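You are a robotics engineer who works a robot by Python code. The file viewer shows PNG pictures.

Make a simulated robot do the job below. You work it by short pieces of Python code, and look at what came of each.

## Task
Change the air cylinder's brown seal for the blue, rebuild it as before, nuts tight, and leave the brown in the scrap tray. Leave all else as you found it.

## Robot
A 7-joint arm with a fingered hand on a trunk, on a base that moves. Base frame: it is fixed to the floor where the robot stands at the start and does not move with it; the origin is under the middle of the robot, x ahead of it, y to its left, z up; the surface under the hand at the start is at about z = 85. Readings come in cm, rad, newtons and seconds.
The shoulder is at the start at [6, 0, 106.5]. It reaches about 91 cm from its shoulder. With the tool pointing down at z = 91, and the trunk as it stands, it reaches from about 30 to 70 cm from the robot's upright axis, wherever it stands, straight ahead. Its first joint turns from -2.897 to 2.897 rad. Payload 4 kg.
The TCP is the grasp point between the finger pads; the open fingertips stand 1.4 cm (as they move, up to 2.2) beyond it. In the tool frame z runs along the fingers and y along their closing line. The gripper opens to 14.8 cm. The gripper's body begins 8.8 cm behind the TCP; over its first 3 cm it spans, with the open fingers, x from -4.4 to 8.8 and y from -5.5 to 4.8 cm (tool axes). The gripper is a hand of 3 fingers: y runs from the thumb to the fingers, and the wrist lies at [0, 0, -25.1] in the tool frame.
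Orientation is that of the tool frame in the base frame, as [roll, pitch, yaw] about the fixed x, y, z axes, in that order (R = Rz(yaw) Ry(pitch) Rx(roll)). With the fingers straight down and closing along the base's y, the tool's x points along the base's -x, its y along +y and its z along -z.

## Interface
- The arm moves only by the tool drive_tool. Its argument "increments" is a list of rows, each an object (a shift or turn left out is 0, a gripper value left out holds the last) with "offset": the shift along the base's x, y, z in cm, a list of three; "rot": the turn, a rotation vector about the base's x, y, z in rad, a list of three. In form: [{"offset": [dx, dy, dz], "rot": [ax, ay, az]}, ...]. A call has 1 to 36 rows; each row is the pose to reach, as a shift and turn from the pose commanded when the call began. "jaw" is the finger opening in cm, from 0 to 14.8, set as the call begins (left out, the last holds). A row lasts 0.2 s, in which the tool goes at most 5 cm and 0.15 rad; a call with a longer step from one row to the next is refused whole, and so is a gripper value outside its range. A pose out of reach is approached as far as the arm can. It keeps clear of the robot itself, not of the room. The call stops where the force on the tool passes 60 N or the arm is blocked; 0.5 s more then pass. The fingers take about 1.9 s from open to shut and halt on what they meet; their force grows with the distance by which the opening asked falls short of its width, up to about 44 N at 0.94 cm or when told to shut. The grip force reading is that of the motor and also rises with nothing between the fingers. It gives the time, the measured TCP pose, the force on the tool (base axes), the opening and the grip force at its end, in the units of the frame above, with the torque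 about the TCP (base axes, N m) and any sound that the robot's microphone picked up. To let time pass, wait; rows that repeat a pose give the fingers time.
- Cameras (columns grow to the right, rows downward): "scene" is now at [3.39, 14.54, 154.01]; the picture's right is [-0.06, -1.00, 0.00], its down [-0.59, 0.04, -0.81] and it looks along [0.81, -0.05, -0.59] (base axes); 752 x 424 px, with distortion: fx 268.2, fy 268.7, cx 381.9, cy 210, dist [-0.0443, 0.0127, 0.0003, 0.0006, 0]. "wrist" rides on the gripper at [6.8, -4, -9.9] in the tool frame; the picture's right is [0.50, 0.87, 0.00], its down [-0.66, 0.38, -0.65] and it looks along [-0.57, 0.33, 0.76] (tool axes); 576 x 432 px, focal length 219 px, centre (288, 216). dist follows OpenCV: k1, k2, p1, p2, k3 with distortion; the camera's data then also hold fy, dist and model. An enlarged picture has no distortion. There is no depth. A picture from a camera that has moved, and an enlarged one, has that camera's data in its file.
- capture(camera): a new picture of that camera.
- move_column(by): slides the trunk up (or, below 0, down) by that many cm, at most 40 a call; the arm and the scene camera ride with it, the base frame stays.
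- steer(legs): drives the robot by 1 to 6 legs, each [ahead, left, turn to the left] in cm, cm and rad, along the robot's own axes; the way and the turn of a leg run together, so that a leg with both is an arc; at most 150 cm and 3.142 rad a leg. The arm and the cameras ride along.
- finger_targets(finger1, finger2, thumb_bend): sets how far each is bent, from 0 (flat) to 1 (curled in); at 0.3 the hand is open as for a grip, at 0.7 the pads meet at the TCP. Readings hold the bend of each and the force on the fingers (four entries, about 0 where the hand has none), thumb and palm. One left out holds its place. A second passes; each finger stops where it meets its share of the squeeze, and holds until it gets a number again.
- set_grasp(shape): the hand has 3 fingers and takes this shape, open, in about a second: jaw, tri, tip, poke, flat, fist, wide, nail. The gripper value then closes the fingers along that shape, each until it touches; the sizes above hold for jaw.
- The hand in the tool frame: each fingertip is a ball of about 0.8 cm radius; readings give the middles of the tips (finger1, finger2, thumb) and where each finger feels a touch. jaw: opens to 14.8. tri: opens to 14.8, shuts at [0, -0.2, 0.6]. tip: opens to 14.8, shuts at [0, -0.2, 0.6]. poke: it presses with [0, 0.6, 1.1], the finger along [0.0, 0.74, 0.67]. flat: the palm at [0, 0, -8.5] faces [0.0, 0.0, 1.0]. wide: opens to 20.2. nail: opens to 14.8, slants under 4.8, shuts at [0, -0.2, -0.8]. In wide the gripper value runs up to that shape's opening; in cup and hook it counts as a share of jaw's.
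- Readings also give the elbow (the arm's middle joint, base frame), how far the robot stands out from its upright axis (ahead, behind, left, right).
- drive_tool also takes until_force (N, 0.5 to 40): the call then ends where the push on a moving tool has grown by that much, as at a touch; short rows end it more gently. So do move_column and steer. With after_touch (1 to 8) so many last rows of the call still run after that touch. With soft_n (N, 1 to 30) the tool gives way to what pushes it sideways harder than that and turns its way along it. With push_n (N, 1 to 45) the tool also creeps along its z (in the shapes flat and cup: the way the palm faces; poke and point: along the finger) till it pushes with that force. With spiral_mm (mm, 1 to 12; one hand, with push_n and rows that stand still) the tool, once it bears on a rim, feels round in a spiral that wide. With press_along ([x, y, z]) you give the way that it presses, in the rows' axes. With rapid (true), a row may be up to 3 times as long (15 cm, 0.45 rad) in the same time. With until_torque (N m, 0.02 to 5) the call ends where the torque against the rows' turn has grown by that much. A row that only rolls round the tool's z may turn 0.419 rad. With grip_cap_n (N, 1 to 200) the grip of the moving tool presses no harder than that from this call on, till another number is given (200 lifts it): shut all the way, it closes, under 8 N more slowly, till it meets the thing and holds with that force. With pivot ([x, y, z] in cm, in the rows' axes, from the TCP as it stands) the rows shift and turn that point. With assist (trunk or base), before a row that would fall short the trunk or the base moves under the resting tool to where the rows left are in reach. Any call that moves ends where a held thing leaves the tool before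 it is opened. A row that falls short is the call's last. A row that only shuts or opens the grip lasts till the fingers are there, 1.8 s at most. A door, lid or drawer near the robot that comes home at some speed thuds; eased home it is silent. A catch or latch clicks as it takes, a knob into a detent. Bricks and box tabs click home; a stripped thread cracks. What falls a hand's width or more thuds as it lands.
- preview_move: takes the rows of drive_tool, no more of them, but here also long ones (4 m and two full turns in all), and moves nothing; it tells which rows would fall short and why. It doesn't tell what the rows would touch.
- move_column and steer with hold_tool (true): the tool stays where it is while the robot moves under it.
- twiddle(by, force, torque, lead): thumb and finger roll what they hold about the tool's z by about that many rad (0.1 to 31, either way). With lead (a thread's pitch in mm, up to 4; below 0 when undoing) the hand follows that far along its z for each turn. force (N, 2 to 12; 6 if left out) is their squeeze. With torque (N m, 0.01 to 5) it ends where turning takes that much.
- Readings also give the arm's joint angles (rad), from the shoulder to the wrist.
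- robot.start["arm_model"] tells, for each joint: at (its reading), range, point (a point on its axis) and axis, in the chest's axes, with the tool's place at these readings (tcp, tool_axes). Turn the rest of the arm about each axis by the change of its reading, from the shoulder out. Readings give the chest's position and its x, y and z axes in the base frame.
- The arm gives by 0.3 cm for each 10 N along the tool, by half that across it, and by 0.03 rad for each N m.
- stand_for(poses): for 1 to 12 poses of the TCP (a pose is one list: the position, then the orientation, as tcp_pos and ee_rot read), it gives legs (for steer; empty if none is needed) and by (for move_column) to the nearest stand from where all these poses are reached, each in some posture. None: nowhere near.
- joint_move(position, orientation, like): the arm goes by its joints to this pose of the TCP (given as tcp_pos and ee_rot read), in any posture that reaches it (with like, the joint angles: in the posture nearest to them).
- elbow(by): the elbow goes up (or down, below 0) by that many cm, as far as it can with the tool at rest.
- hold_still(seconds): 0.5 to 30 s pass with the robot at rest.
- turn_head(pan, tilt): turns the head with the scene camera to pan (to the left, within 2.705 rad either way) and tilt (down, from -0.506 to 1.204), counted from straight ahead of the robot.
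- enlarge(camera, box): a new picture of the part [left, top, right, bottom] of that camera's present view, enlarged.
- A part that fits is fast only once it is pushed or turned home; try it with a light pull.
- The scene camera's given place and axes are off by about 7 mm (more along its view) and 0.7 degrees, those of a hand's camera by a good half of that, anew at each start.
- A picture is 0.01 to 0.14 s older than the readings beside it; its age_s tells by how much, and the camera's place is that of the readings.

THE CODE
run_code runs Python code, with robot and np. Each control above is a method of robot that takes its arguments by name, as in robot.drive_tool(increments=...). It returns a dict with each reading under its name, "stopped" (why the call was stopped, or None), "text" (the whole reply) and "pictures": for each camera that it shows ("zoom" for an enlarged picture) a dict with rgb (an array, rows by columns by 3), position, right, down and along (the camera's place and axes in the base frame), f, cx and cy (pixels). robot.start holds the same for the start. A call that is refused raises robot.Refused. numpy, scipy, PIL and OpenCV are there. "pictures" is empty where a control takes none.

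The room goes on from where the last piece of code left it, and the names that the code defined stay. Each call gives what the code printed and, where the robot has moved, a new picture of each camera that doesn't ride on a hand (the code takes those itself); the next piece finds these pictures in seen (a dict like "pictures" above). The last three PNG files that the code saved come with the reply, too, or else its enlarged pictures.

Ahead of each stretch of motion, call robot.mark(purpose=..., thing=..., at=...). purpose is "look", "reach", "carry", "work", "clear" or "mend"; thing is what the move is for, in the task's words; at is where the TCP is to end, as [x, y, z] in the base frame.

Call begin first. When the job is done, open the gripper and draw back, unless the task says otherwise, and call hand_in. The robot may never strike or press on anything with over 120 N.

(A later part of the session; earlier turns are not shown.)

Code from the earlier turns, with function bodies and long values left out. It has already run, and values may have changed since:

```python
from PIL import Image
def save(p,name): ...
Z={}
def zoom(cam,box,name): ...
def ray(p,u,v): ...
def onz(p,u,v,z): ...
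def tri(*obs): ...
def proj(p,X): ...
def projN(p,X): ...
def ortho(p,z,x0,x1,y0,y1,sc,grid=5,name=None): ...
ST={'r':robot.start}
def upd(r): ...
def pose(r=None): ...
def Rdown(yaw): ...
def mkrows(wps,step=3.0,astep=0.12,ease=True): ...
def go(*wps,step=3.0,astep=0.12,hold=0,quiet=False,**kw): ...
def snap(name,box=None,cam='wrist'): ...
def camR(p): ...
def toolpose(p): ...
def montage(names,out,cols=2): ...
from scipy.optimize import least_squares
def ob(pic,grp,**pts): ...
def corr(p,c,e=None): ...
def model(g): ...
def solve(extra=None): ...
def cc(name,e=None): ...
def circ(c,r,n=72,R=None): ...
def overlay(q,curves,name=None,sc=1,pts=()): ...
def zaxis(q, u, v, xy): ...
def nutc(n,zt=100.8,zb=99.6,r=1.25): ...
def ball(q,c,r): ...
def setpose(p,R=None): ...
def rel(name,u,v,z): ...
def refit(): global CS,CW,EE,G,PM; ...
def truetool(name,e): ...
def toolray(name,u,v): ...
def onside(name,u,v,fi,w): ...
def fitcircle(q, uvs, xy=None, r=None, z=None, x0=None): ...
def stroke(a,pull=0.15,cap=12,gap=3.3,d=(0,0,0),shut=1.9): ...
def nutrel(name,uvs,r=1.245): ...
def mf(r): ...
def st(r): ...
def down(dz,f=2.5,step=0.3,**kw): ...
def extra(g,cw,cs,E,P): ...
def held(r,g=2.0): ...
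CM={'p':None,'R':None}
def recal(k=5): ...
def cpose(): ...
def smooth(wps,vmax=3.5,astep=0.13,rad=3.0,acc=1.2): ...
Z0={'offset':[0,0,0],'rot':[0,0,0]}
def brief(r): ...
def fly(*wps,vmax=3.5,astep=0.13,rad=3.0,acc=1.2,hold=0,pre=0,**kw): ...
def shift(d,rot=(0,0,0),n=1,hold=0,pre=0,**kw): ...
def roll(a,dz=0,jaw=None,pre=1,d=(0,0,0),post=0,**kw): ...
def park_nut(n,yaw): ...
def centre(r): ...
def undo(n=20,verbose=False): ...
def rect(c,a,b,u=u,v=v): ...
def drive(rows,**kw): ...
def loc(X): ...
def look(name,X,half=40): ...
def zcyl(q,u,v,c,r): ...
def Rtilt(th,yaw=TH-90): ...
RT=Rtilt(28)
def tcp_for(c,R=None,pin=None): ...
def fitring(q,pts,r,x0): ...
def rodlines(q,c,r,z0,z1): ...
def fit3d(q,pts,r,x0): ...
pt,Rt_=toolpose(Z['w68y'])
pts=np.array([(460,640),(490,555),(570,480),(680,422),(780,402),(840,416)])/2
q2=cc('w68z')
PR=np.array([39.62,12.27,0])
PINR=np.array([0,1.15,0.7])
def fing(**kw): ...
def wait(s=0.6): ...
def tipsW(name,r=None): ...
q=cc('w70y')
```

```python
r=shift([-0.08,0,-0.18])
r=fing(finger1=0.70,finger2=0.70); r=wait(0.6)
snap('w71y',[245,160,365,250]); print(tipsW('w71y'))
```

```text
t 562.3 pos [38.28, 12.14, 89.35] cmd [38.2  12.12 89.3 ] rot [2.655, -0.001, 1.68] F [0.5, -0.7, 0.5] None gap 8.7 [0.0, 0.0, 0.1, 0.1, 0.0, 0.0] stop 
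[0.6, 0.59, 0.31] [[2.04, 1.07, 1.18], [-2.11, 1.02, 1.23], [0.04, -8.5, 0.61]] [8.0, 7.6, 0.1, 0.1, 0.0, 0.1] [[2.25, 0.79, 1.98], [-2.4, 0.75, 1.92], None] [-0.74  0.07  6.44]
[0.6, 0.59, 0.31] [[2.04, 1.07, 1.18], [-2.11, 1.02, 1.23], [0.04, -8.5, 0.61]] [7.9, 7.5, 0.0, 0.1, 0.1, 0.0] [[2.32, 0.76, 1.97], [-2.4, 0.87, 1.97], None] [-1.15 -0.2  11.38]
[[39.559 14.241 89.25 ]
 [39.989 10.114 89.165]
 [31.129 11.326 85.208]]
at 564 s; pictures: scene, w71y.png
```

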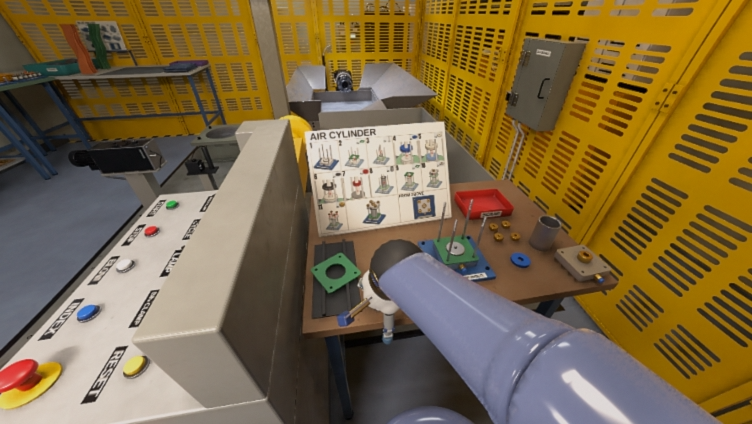

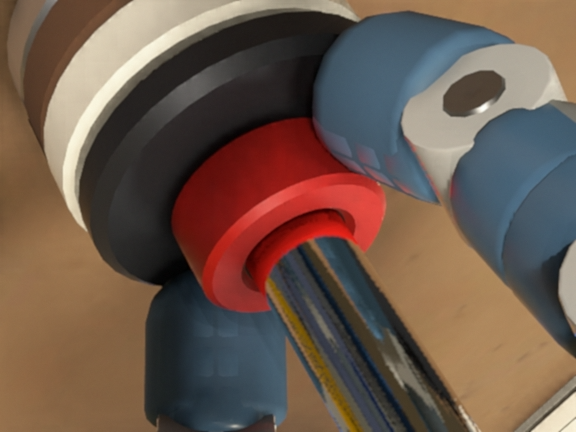

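```python
r=shift([0,0,0.4],n=2,hold=4); print(r['bend'],r['fingertips'],r.get('touch'))
snap('w72y',[245,160,365,250]); print(tipsW('w72y'))
```

```text
t 565.3 pos [38.45, 12.16, 89.92] cmd [38.2  12.12 89.7 ] rot [2.65, -0.002, 1.683] F [1.4, -0.4, 3.8] [ 0.92 -0.22  4.18] gap 8.17 [5.1, 5.6, 0.0, 0.0, 0.0, 0.1] stop 
[0.61, 0.6, 0.31] [[1.87, 1.0, 1.22], [-2.06, 1.05, 1.2], [0.04, -8.5, 0.61]] [[2.19, 0.53, 1.84], [-2.17, 0.8, 1.9], None]
[[39.608 14.048 89.329]
 [40.072 10.146 89.361]
 [31.188 11.291 85.397]]
at 565 s; pictures: scene, w72y.png
```

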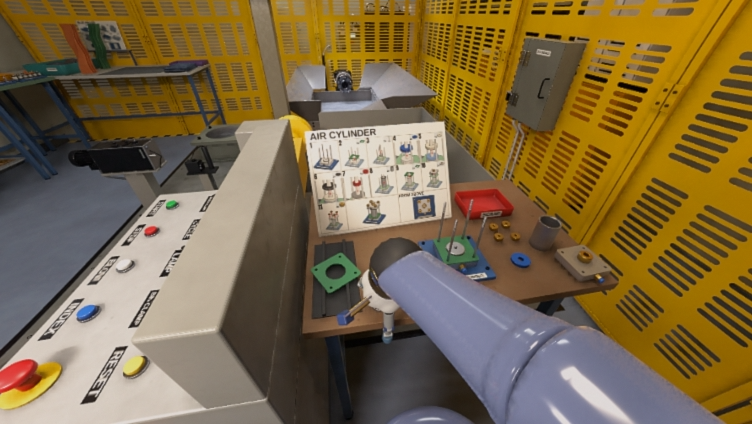

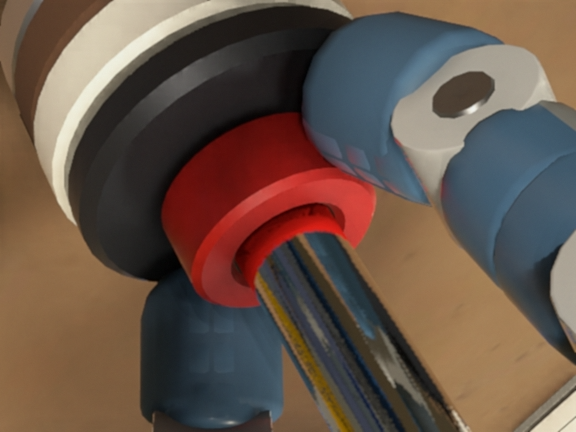

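```python
r=shift([0,0,0.4],n=2,hold=4); print(r['bend'],r['fingertips'],r.get('touch'))
snap('w73y',[245,160,365,250]); print(tipsW('w73y')); montage(['w72y','w73y'],'a.png')
```

```text
t 566.6 pos [38.3, 12.01, 90.23] cmd [38.2  12.12 90.1 ] rot [2.655, 0.0, 1.681] F [0.7, -0.1, 3.2] [0.52 0.07 0.72] gap 7.96 [4.9, 7.5, 0.0, 0.0, 0.1, 0.1] stop 
[0.62, 0.62, 0.31] [[1.76, 0.81, 1.21], [-1.63, 0.83, 1.19], [0.04, -8.5, 0.61]] [[1.29, 0.71, 1.16], [-1.48, 0.69, 1.47], None]
[[39.542 13.754 89.634]
 [39.918 10.385 89.664]
 [31.267 11.117 85.817]]
at 567 s; pictures: scene, w73y.png, a.png
```

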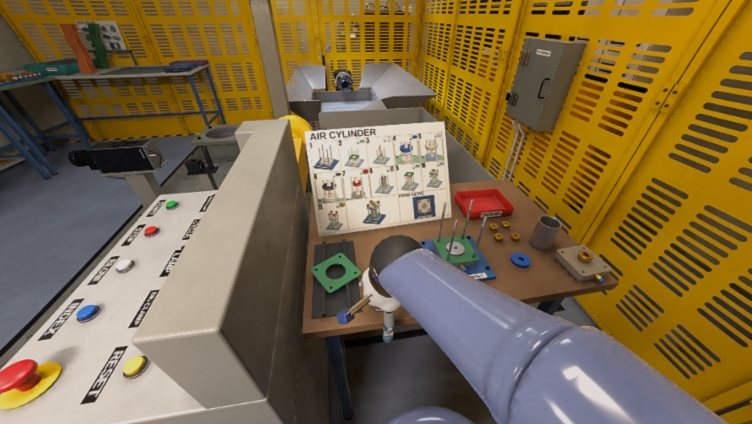

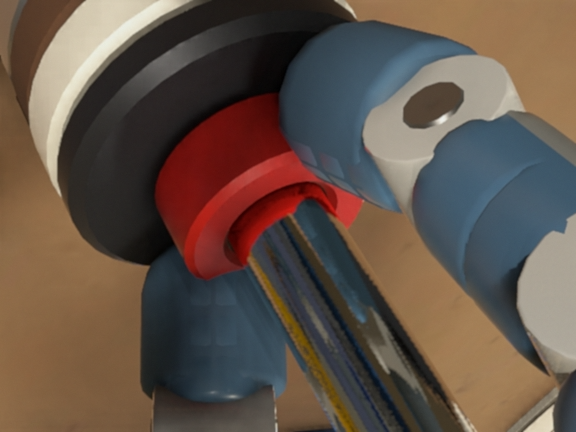

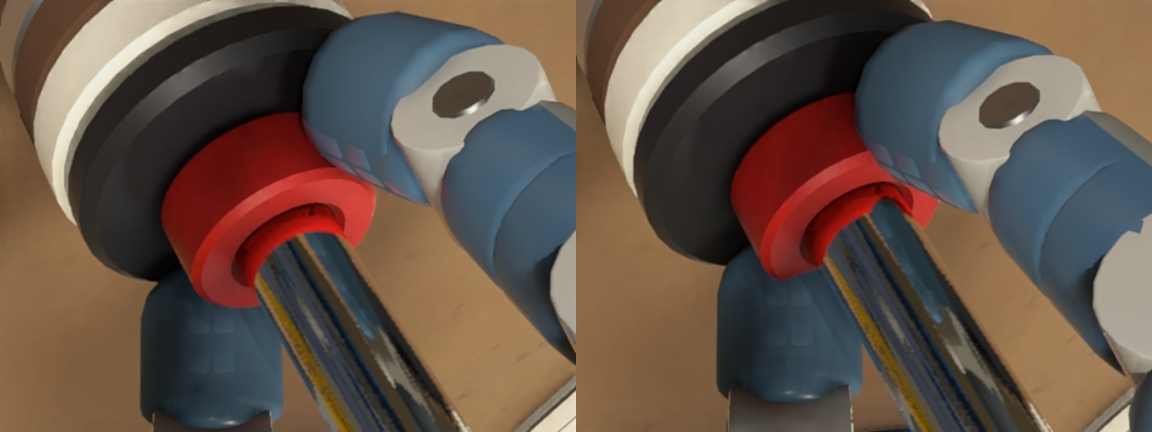

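```python
r=fing(finger1=0.59,finger2=0.59)
snap('w74y',[245,160,365,250]); print(tipsW('w74y')); 
def bright(n,out='a.png',g=0.6):
    Image.fromarray(np.clip((Z[n]['rgb'].astype(float)/255)**g*255,0,255).astype(np.uint8)).resize((1152,864),Image.BICUBIC).save(out)
snap('w74z',[250,150,345,235]); bright('w74z')
```

```text
[0.59, 0.59, 0.31] [[2.45, 1.38, 0.58], [-2.4, 1.4, 0.67], [0.04, -8.5, 0.61]] [0.1, 0.0, 0.1, 0.0, 0.0, 0.0] None [ 0.16 -0.1   0.72]
[[39.602 14.54  90.232]
 [40.19   9.726 90.151]
 [31.185 11.202 85.603]]
at 568 s; pictures: scene, w74y.png, w74z.png, a.png
```

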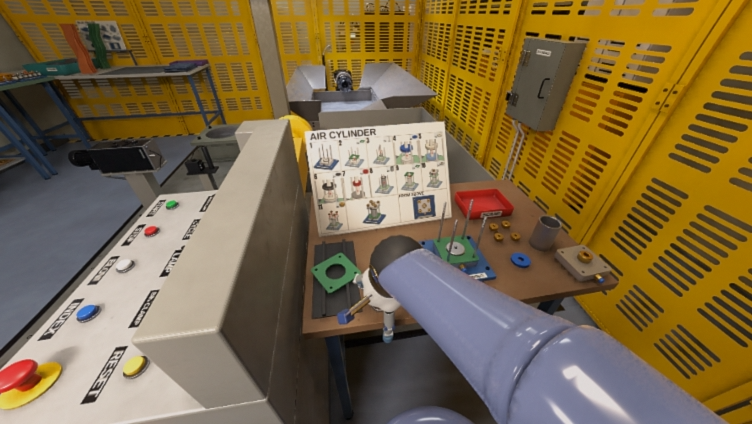

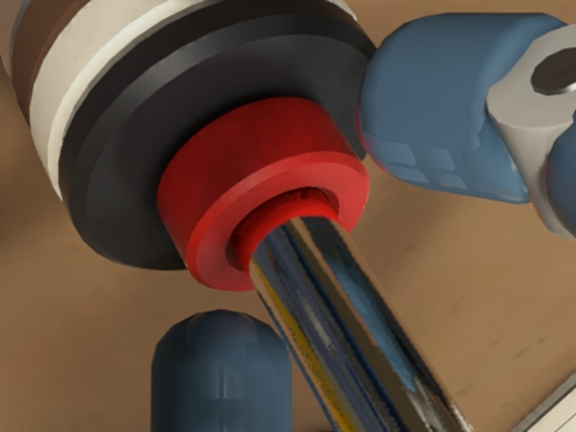

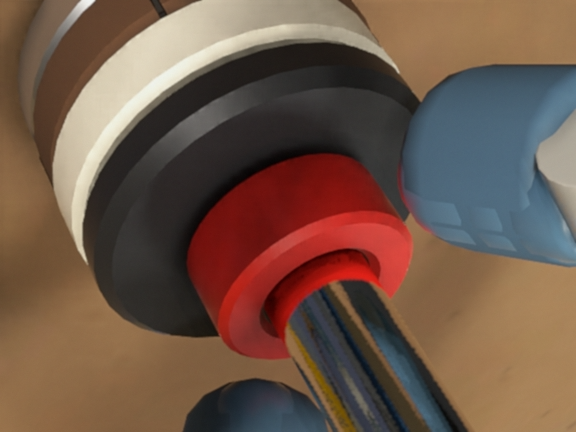

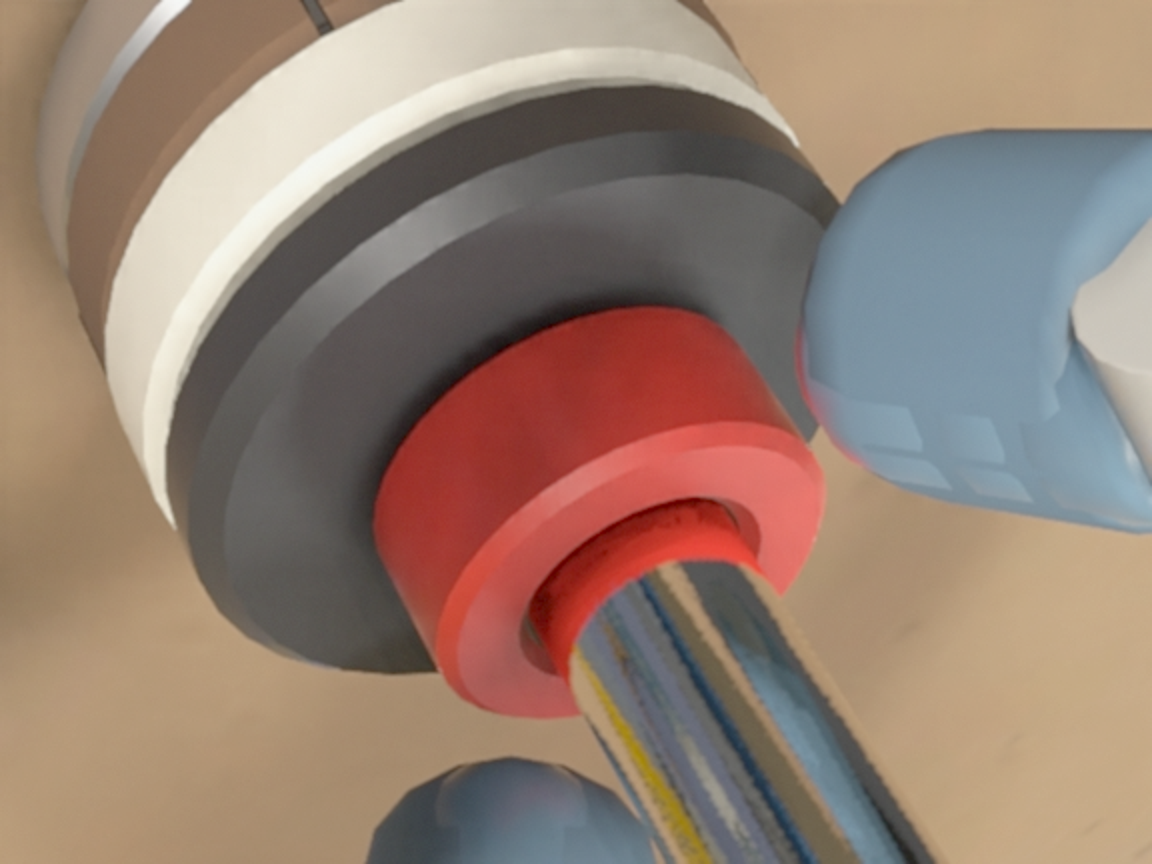

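```python
r=shift([-0.05,0.03,-0.6],n=2,grip_cap_n=27)
r=fing(finger1=0.65,finger2=0.65); r=wait(0.5)
snap('w75y',[245,160,365,250]); print(tipsW('w75y'))
```

```text
t 568.8 pos [38.18, 12.11, 89.64] cmd [38.15 12.15 89.5 ] rot [2.655, -0.001, 1.681] F [-0.1, 0.4, -0.3] None gap 8.71 [0.0, 0.0, 0.0, 0.0, 0.0, 0.1] stop 
[0.65, 0.65, 0.31] [[1.6, 0.83, 0.59], [-1.61, 0.83, 0.55], [0.06, -8.47, 0.51]] [11.1, 12.2, 0.0, 0.1, 0.1, 0.1] [[1.34, 0.81, 0.83], [-1.41, 0.68, 0.85], None] [1.16 0.22 3.6 ]
[0.64, 0.65, 0.31] [[1.67, 0.91, 0.63], [-1.59, 0.9, 0.63], [0.06, -8.47, 0.51]] [11.0, 12.0, 0.0, 0.1, 0.0, 0.0] [[1.27, 0.88, 0.88], [-1.36, 0.79, 1.04], None] [2.15 0.28 3.72]
[[39.249 13.745 89.592]
 [39.594 10.503 89.584]
 [31.128 11.243 85.304]]
at 571 s; pictures: scene, w75y.png
```

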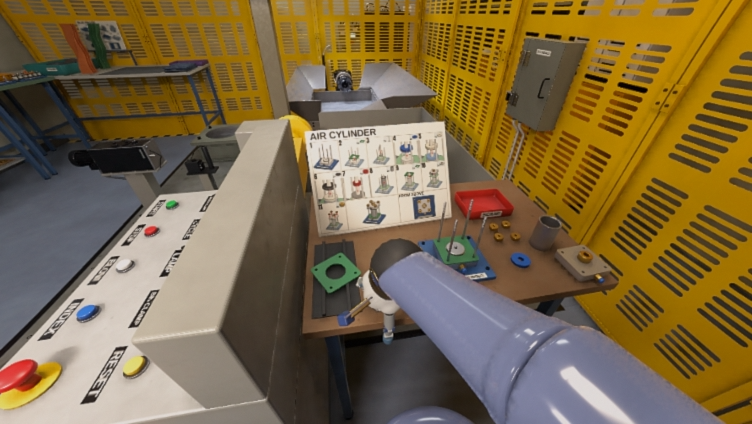

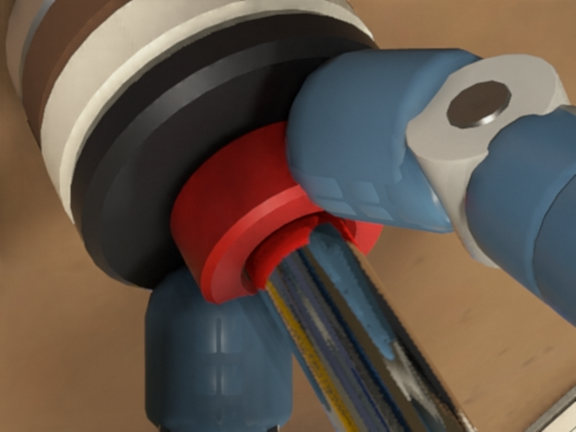

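```python
r=fing(finger1=0.59,finger2=0.59)
r=shift([0.08,0.0,-0.42],n=2)
r=fing(finger1=0.63,finger2=0.63)
snap('w76y',[245,160,365,250]); print(tipsW('w76y'))
```

```text
[0.59, 0.59, 0.3] [[2.52, 1.32, 0.55], [-2.48, 1.33, 0.56], [-0.02, -8.56, 0.55]] [0.1, 0.0, 0.0, 0.0, 0.0, 0.0] None [0.37 0.17 0.55]
t 572.4 pos [38.41, 12.13, 89.27] cmd [38.23 12.15 89.08] rot [2.655, -0.001, 1.681] F [-0.3, -0.7, -0.2] None gap 8.82 [0.0, 0.1, 0.0, 0.0, 0.0, 0.1] stop 
[0.64, 0.64, 0.31] [[1.66, 0.98, 0.52], [-1.66, 1.07, 0.58], [-0.04, -8.51, 0.45]] [0.0, 0.0, 0.1, 0.0, 0.1, 0.0] None [ 0.86 -0.26  5.56]
[[39.248 13.632 89.373]
 [39.721 10.344 89.351]
 [31.101 11.035 84.919]]
at 574 s; pictures: scene, w76y.png
```

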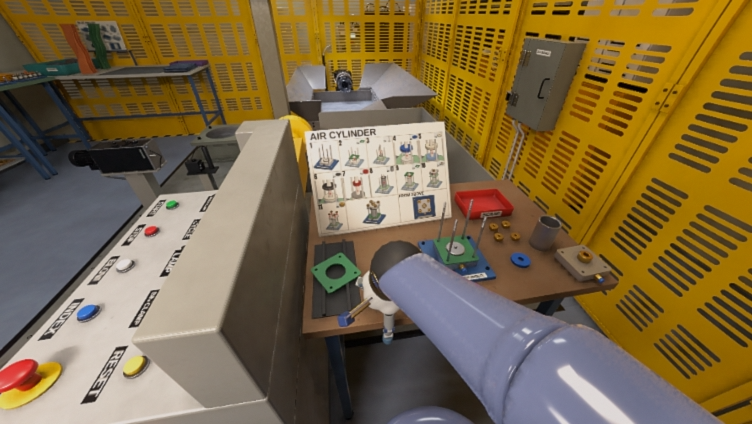

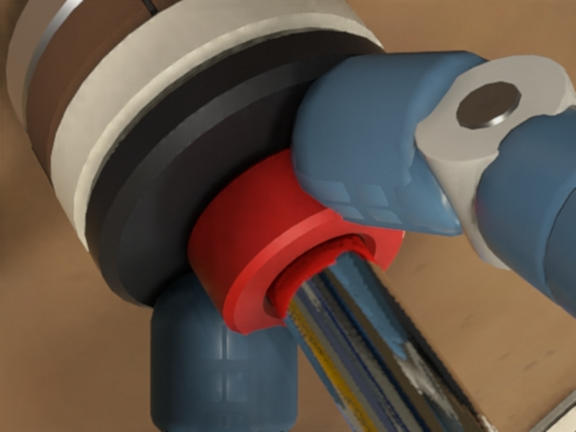

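```python
print(ST['r']['text'])
r=wait(0.6); print(r['text'])
snap('w77y',[245,160,365,250]); snap('w77'); montage(['w76y','w77y'],'a.png')
```

```text
time: 573.7
tcp_pos: [38.48, 12.2, 89.45]
ee_rot: [2.646, -0.003, 1.68]
ft_force: [-1.6, -1.3, 8.7]
mean force: [0.86, -0.26, 5.56]
torque: [0.14, -0.62, 0.02]
finger_gap: 8.18
finger_force: 0.0
shape: fingers
bend: [0.64, 0.64, 0.31]
finger forces: [0.0, 0.0, 0.1, 0.0, 0.1, 0.0]
fingertips: [[1.66, 0.98, 0.52], [-1.66, 1.07, 0.58], [-0.04, -8.51, 0.45]]
joint angles: [-0.091, -0.332, 0.316, 2.384, -0.072, 0.6, 0.354]
elbow: [-1.53, 0.49, 123.39]
trunk travel left (down, up): [-34.0, 25.0]
robot x, y, heading: [-0.09, 0.24, -0.003]
stands out: [41.5, 28.5, 32.8, 26.1]
chest position: [0.07, 0.0, 90.56]
chest axes: [[1.0, 0.0001, 0.0004], [-0.0001, 1.0, 0.0], [-0.0004, 0.0, 1.0]]
head pan, tilt: [-0.059, 0.632]
[0.66, 0.62, 0.31] [[1.5, 0.89, 0.37], [-2.06, 0.82, 0.57], [-0.04, -8.51, 0.45]] [7.4, 11.8, 0.0, 0.0, 0.0, 0.0] [[1.32, 0.85, 0.82], [-2.11, 0.73, 1.15], None] [-2.7  -1.26 12.92]
time: 576.3
tcp_pos: [38.33, 12.12, 89.68]
ee_rot: [2.647, -0.001, 1.683]
ft_force: [-3.4, -1.3, 12.6]
mean force: [-2.7, -1.26, 12.92]
torque: [-0.03, -0.14, 0.02]
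finger_gap: 8.04
finger_force: 10.0
shape: fingers
bend: [0.66, 0.62, 0.31]
finger forces: [7.4, 11.8, 0.0, 0.0, 0.0, 0.0]
fingertips: [[1.5, 0.89, 0.37], [-2.06, 0.82, 0.57], [-0.04, -8.51, 0.45]]
touch: [[1.32, 0.85, 0.82], [-2.11, 0.73, 1.15], -]
joint angles: [-0.093, -0.337, 0.314, 2.379, -0.07, 0.609, 0.353]
elbow: [-2.07, 0.5, 123.61]
trunk travel left (down, up): [-34.0, 25.0]
robot x, y, heading: [-0.09, 0.24, -0.003]
stands out: [41.2, 28.5, 32.8, 26.1]
chest position: [-0.08, 0.05, 90.76]
chest axes: [[1.0, 0.0, 0.0009], [0.0, 1.0, 0.0002], [-0.0009, -0.0002, 1.0]]
head pan, tilt: [-0.059, 0.632]
heard: pop
at 576 s; pictures: scene, w77y.png, w77.png, a.png
```

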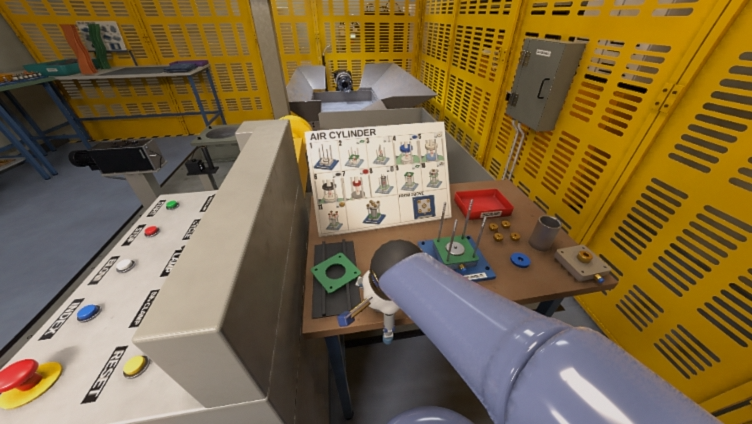

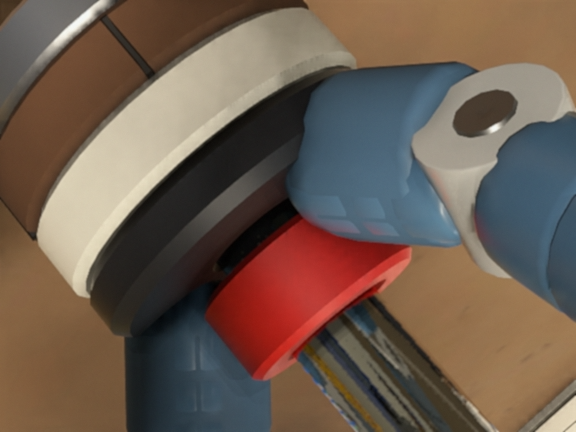

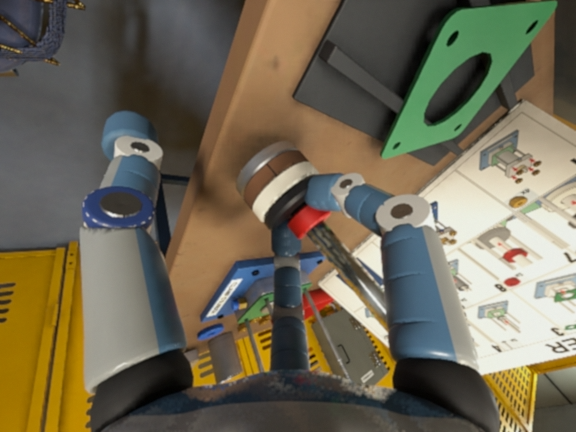

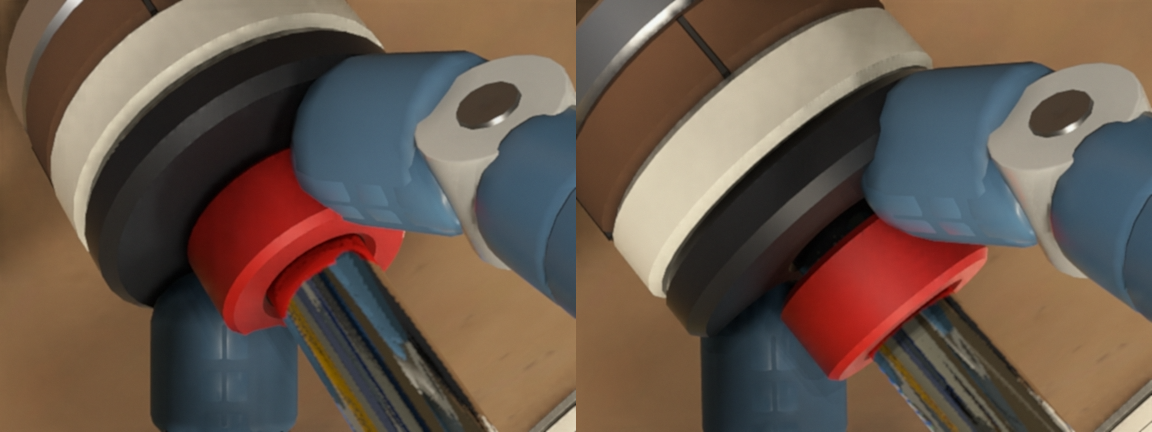

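```python
snap('w77z',[225,135,355,250]); bright('w77z','a.png'); snap('w77t',[290,205,430,350]); snap('s77',[330,215,450,320],'scene')
```

```text
at 576 s; pictures: a.png, w77t.png, s77.png
```

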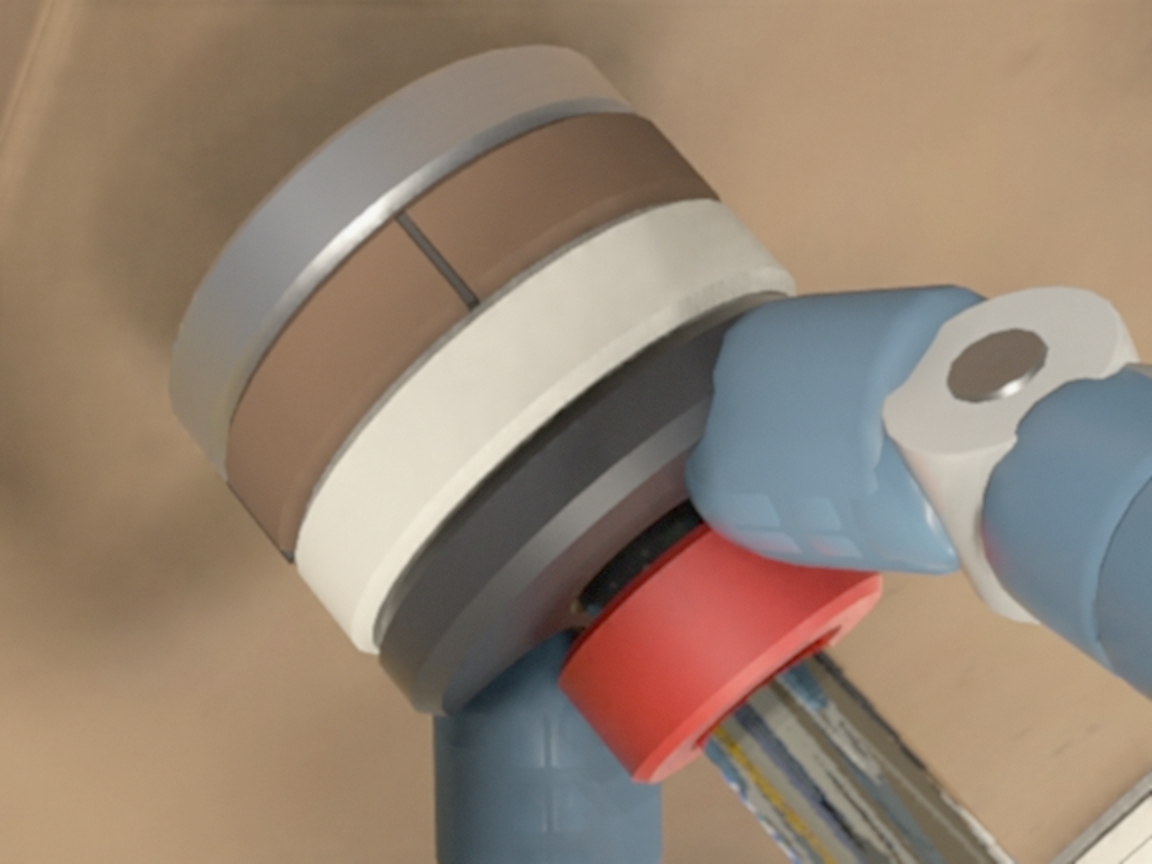

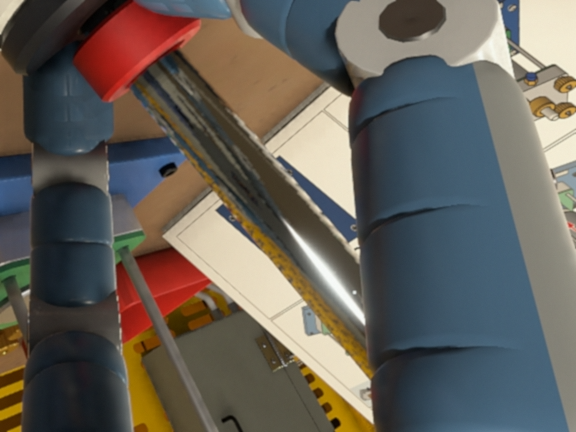

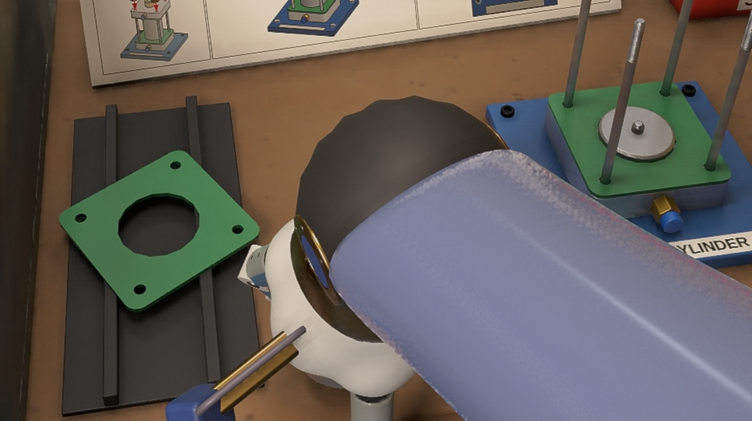

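```python
qa=cc('w77z'); qb=cc('w77t')
def fitpiston(rings,lines,x0):
    # rings: (q, pts, height over flange bottom, radius); lines: (q, pts) on the rod's outline
    def f(x):
        c=x[:3]; n=np.array([x[3],x[4],1.0]); n/=np.linalg.norm(n); out=[]
        for q,pts,h,rr in rings:
            for uv in pts:
                o,d=ray(q,*uv); cc_=c+n*h; e1=np.cross(n,[1,0,0]); e1/=np.linalg.norm(e1); e2=np.cross(n,e1)
                t=np.linspace(0,2*np.pi,720); P=cc_+rr*(np.outer(np.cos(t),e1)+np.outer(np.sin(t),e2))
                out.append(np.min(np.linalg.norm(np.cross(P-o,d),axis=1)))
        for q,pts in lines:
            for uv in pts:
                o,d=ray(q,*uv); m=np.cross(d,n); m/=np.linalg.norm(m); out.append(abs((c-o)@m)-0.7)
        return out
    s=least_squares(f,x0,diff_step=1e-3,x_scale=[1,1,1,.2,.2]); return s.x[:3],np.degrees(np.arctan(s.x[3:])),np.round(s.fun,2)
H=lambda a:np.array(a)/2
rings=[(qa,H([(168,380),(200,290),(300,165),(420,75),(530,44),(580,54)]),0.1,2.42),
       (qa,H([(230,430),(270,345),(400,215),(520,135),(610,112)]),0.85,2.42),
       (qa,H([(298,540),(350,440),(478,305),(600,228),(700,198)]),1.78,2.42),
       (qa,H([(410,695),(440,630),(530,530),(640,440),(700,400)]),3.25,2.42)]
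lines=[(qb,[(131,90),(200,178),(290,283),(370,378),(178,53),(260,143),(358,252)])]
res=fitpiston(rings,lines,[38.5,12.5,85.8,0.3,-0.1]); print(res)
print(tipsW('w77z'))
```

```text
(array([38.01 , 11.984, 85.749]), array([25.4  , -4.233]), array([ 0.03,  0.01,  0.06,  0.08,  0.  ,  0.02,  0.05,  0.02,  0.02,  0.02,  0.01,  0.09,  0.03,  0.04,  0.01,  0.03,  0.04,  0.06,  0.01,  0.03,  0.06,
       -0.02,  0.05,  0.01, -0.01, -0.1 , -0.02,  0.05]))
[[39.077 13.475 89.728]
 [39.498  9.941 89.51 ]
 [31.05  11.056 85.206]]
at 576 s; pictures: none, as the robot has not moved
```

```python
robot.mark(purpose='mend',thing='piston',at=[36.6,12.2,89.0])
rows=[{'offset':[-0.15*k,0.015*k,0.025*k-0.004*k*k]} for k in range(1,7)]; rows+=[rows[-1]]*2
r=drive(rows,until_force=10); brief(r); print(r['bend'],r['fingertips'],r.get('touch'),r['text'].split('\n')[-1])
snap('w78z',[225,135,355,250]); snap('w78')
```

```text
t 578.6 pos [37.62, 12.24, 89.74] cmd [37.63 12.21 89.11] rot [2.641, 0.0, 1.682] F [0.5, 0.2, 3.7] [ 1.14  0.52 11.58] gap 7.34 [4.5, 1.2, 0.1, 0.1, 0.1, 0.1] stop stopped in row 8: the force on the tool changed by as much as was aske
[0.7, 0.62, 0.31] [[1.2, 0.29, 0.21], [-1.66, 1.65, 0.53], [-0.04, -8.51, 0.45]] [[1.08, 0.19, 0.55], [-1.78, 1.43, 1.11], None] stopped in row 8: the force on the tool changed by as much as was asked; the commanded pose now lies on the row's line, as far along as the tool got
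at 579 s; pictures: scene, w78z.png, w78.png
```

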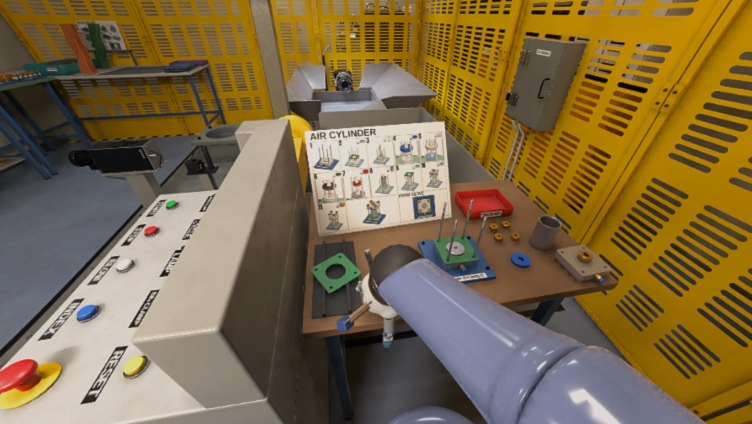

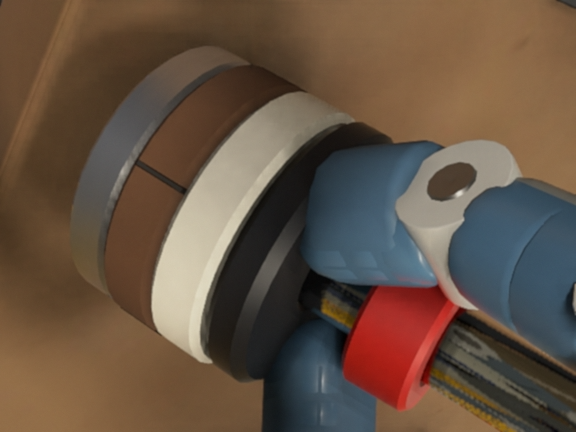

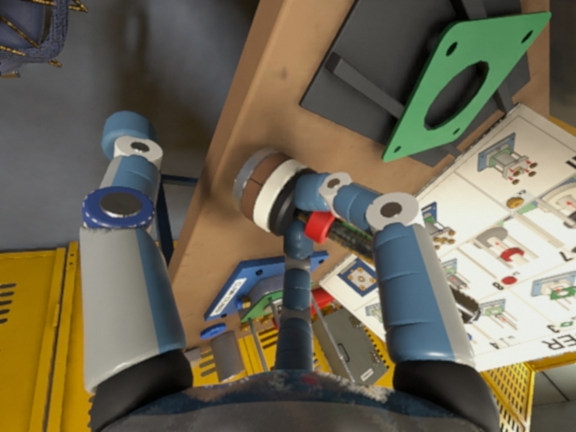

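```python
bright('w78z','a.png'); snap('w78t',[420,260,510,340]); snap('s78',[335,230,415,310],'scene')
```

```text
at 579 s; pictures: a.png, w78t.png, s78.png
```

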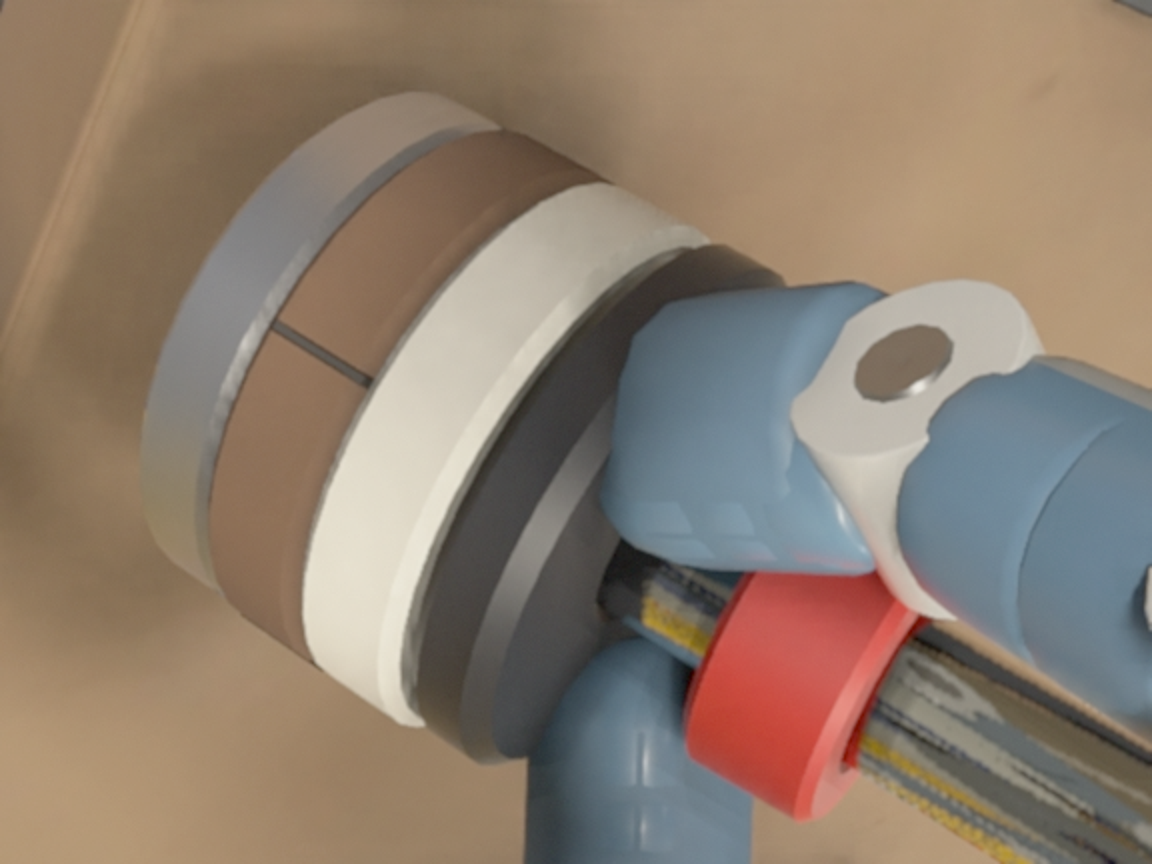

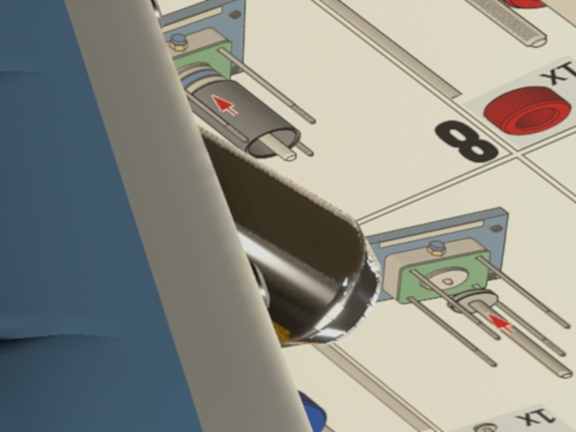

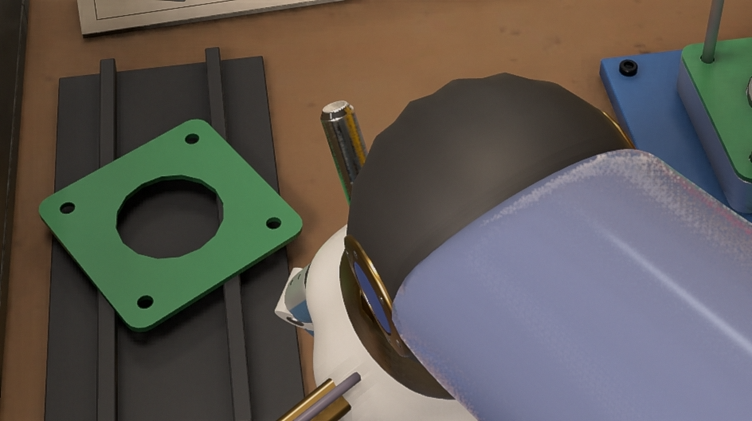

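```python
qa=cc('w78z'); qb=cc('w78t')
print('tip',tri((qb,355,305),(cc('s78'),337,107)))
rings=[(qa,H([(141,450),(160,350),(230,220),(330,125),(415,92),(152,535)]),0.1,2.42),
       (qa,H([(208,530),(225,430),(273,325),(370,200),(480,133)]),0.85,2.42),
       (qa,H([(302,620),(315,510),(370,383),(480,250),(590,183)]),1.78,2.42),
       (qa,H([(460,710),(480,610),(540,500),(612,400)]),3.25,2.42)]
lines=[(qb,[(205,128),(280,168),(345,205)]),(qa,H([(860,768),(1020,860),(930,622),(1100,712)]))]
res=fitpiston(rings,lines,[37,12.5,86.5,0.9,0.3]); print(res)
c,a=res[0],np.tan(np.radians(res[1])); n=np.r_[a,1]; n/=np.linalg.norm(n); print('axis',n,np.degrees(np.arccos(n[2])),'top',c+14*n)
T=tipsW('w78z'); print(T)
for t in T[:2]: d=t-c; print('along',d@n,'perp',d-(d@n)*n,np.linalg.norm(d-(d@n)*n))
```

```text
tip (array([43.154, 14.927, 98.424]), [0.09, 0.09])
(array([36.633, 11.226, 87.137]), array([26.713, 26.339]), array([ 0.1 ,  0.03,  0.01,  0.06,  0.28,  0.23,  0.04,  0.01,  0.02,  0.04,  0.15,  0.02,  0.06,  0.03,  0.08,  0.07,  0.15,  0.16,  0.04,  0.08, -0.27,
       -0.22, -0.16,  0.13,  0.25, -0.34, -0.46]))
axis [0.411 0.404 0.817] 35.21936539087512 top [42.389 16.888 98.574]
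[[37.93  13.252 89.614]
 [39.585 10.558 89.981]
 [30.501 11.182 85.191]]
along 3.3762865151713766 perp [-0.092  0.66  -0.281] 0.7235258418726995
along 3.2671070759285237 perp [ 1.609 -1.989  0.175] 2.564313660451973
at 579 s; pictures: none, as the robot has not moved
```

```python
def basis(n):
    e1=np.cross(n,[0,1,0]); e1/=np.linalg.norm(e1); return e1,np.cross(n,e1)
def ringpts(c,n,h,rr,m=2000):
    e1,e2=basis(n); t=np.linspace(0,2*np.pi,m); return c+n*h+rr*(np.outer(np.cos(t),e1)+np.outer(np.sin(t),e2))
def sdist(curve,uv):
    d=curve-uv; i=np.argmin((d**2).sum(1)); tg=curve[min(i+1,len(curve)-1)]-curve[max(i-1,0)]; tg/=np.linalg.norm(tg); return d[i,0]*tg[1]-d[i,1]*tg[0]
def fitpiston(rings,lines,tips,x0):
    def f(x):
        c=x[:3]; n=np.array([x[3],x[4],1.0]); n/=np.linalg.norm(n); out=[]
        for q,pts,h,rr in rings:
            cur=projN(q,ringpts(c,n,h,rr)); sc=np.linalg.norm(c-q['position'])/q['f']
            out+=[sdist(cur,uv)*sc for uv in pts]
        for q,pts in lines:
            for uv in pts:
                o,d=ray(q,*uv); m=np.cross(d,n); m/=np.linalg.norm(m); out.append(abs((c-o)@m)-0.7)
        for q,uv in tips:
            o,d=ray(q,*uv); out+=list(np.cross(c+14*n-o,d))
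        return out
    s=least_squares(f,x0,loss='soft_l1',f_scale=0.08); n=np.r_[s.x[3:],1]; return s.x[:3],n/np.linalg.norm(n),np.round(s.fun,2)
c,n,f=fitpiston(rings,lines,[(qb,(355,305)),(cc('s78'),(337,107))],[36,11,87,0.65,0.33]); print(c,n,np.degrees(np.arccos(n[2])),f,'top',c+14*n)
for t in T[:2]: d=t-c; print('along',d@n,'perp',d-(d@n)*n,np.linalg.norm(d-(d@n)*n))
P=ringpts(c,n,0,2.35); print('lowest',P[np.argmin(P[:,2])])
overlay(qa,[ringpts(c,n,h,2.42,100) for h in (0.1,0.85,1.78,2.6,3.25)]+[ringpts(c,n,h,1.34,100) for h in (4.8,5.8)]+[ball(qa,t,0.8) for t in T[:2]],'a.png',sc=2)
```

```text
[37.077 11.332 86.313] [0.434 0.261 0.862] 30.41788648503047 [-0.02  0.04  0.05 -0.   -0.05 -0.06  0.    0.04  0.04  0.01 -0.03 -0.02  0.04  0.08  0.   -0.04 -0.08  0.02 -0.02 -0.06 -0.01  0.03  0.04 -0.06 -0.12 -0.08
  0.   -0.02 -0.05  0.03 -0.1  -0.01 -0.1 ] top [43.149 14.989 98.386]
along 3.717983670200758 perp [-0.76   0.949  0.095] 1.2189618629232242
along 4.048950801583418 perp [ 0.752 -1.832  0.176] 1.9878609670388434
lowest [38.812 12.379 85.123]
at 579 s; pictures: a.png
```

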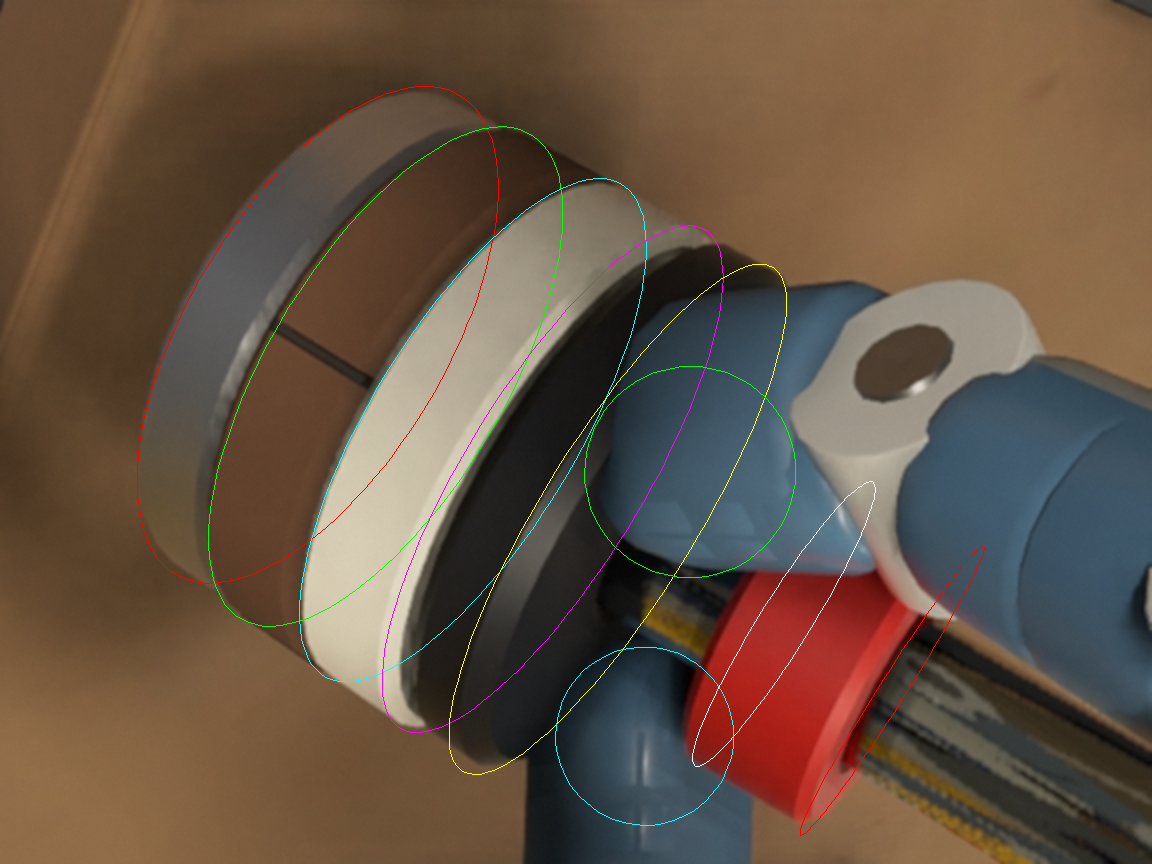

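```python
print(ST['r']['tcp_pos'],CM['p'])
r=upd(robot.drive_tool(increments=[Z0],grip_cap_n=45)); print(r['tcp_pos'],r['ft_force'],r['fingertips'],r['finger forces'])
r=fing(finger1=0.685,finger2=0.685); print(r['text'].split('\n')[-1],r['ft_force'],r['tcp_pos'])
snap('w79z',[225,135,355,250]); snap('w79'); snap('s79',[335,230,415,310],'scene')
```

```text
[37.62, 12.24, 89.74] [37.634 12.209 89.114]
[37.62, 12.24, 89.73] [-0.4, -0.6, 2.6] [[1.2, 0.29, 0.21], [-1.66, 1.65, 0.53], [0.01, -8.31, 0.5]] [4.3, 0.8, 0.1, 0.0, 0.0, 0.1]
[0.68, 0.73, 0.32] [[1.48, 0.4, 0.16], [-0.44, -0.37, 0.23], [0.01, -8.31, 0.5]] [0.0, 1.5, 0.0, 0.1, 0.0, 2.7] [None, [-0.53, -0.89, -0.07], None] [ 1.91 -1.44  8.71]
head pan, tilt: [-0.059, 0.632] [2.5, -1.9, 9.9] [37.74, 12.16, 89.96]
at 580 s; pictures: scene, w79z.png, w79.png, s79.png
```

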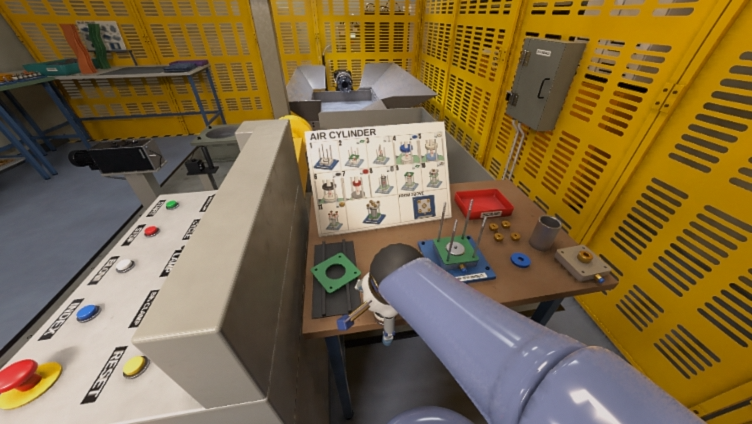

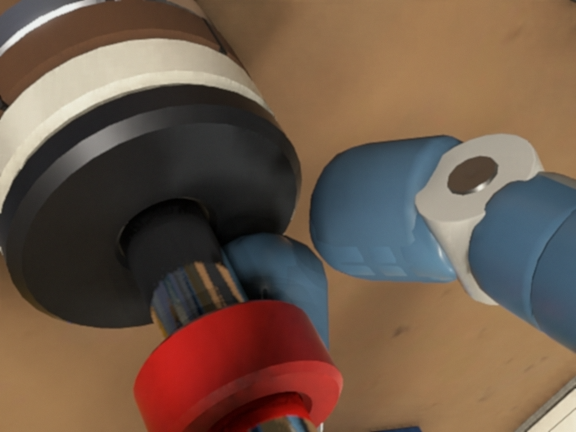

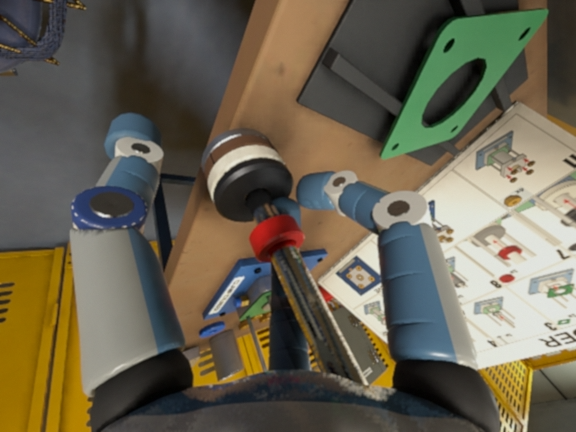

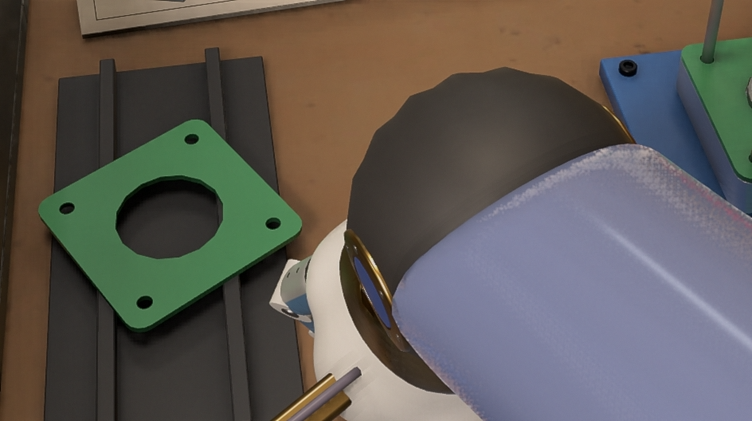

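```python
snap('w79a',[180,115,330,265]); bright('w79a','a.png'); snap('w79t',[240,235,420,400]); bright('w79t','b.png')
```

```text
at 580 s; pictures: a.png, w79t.png, b.png
```

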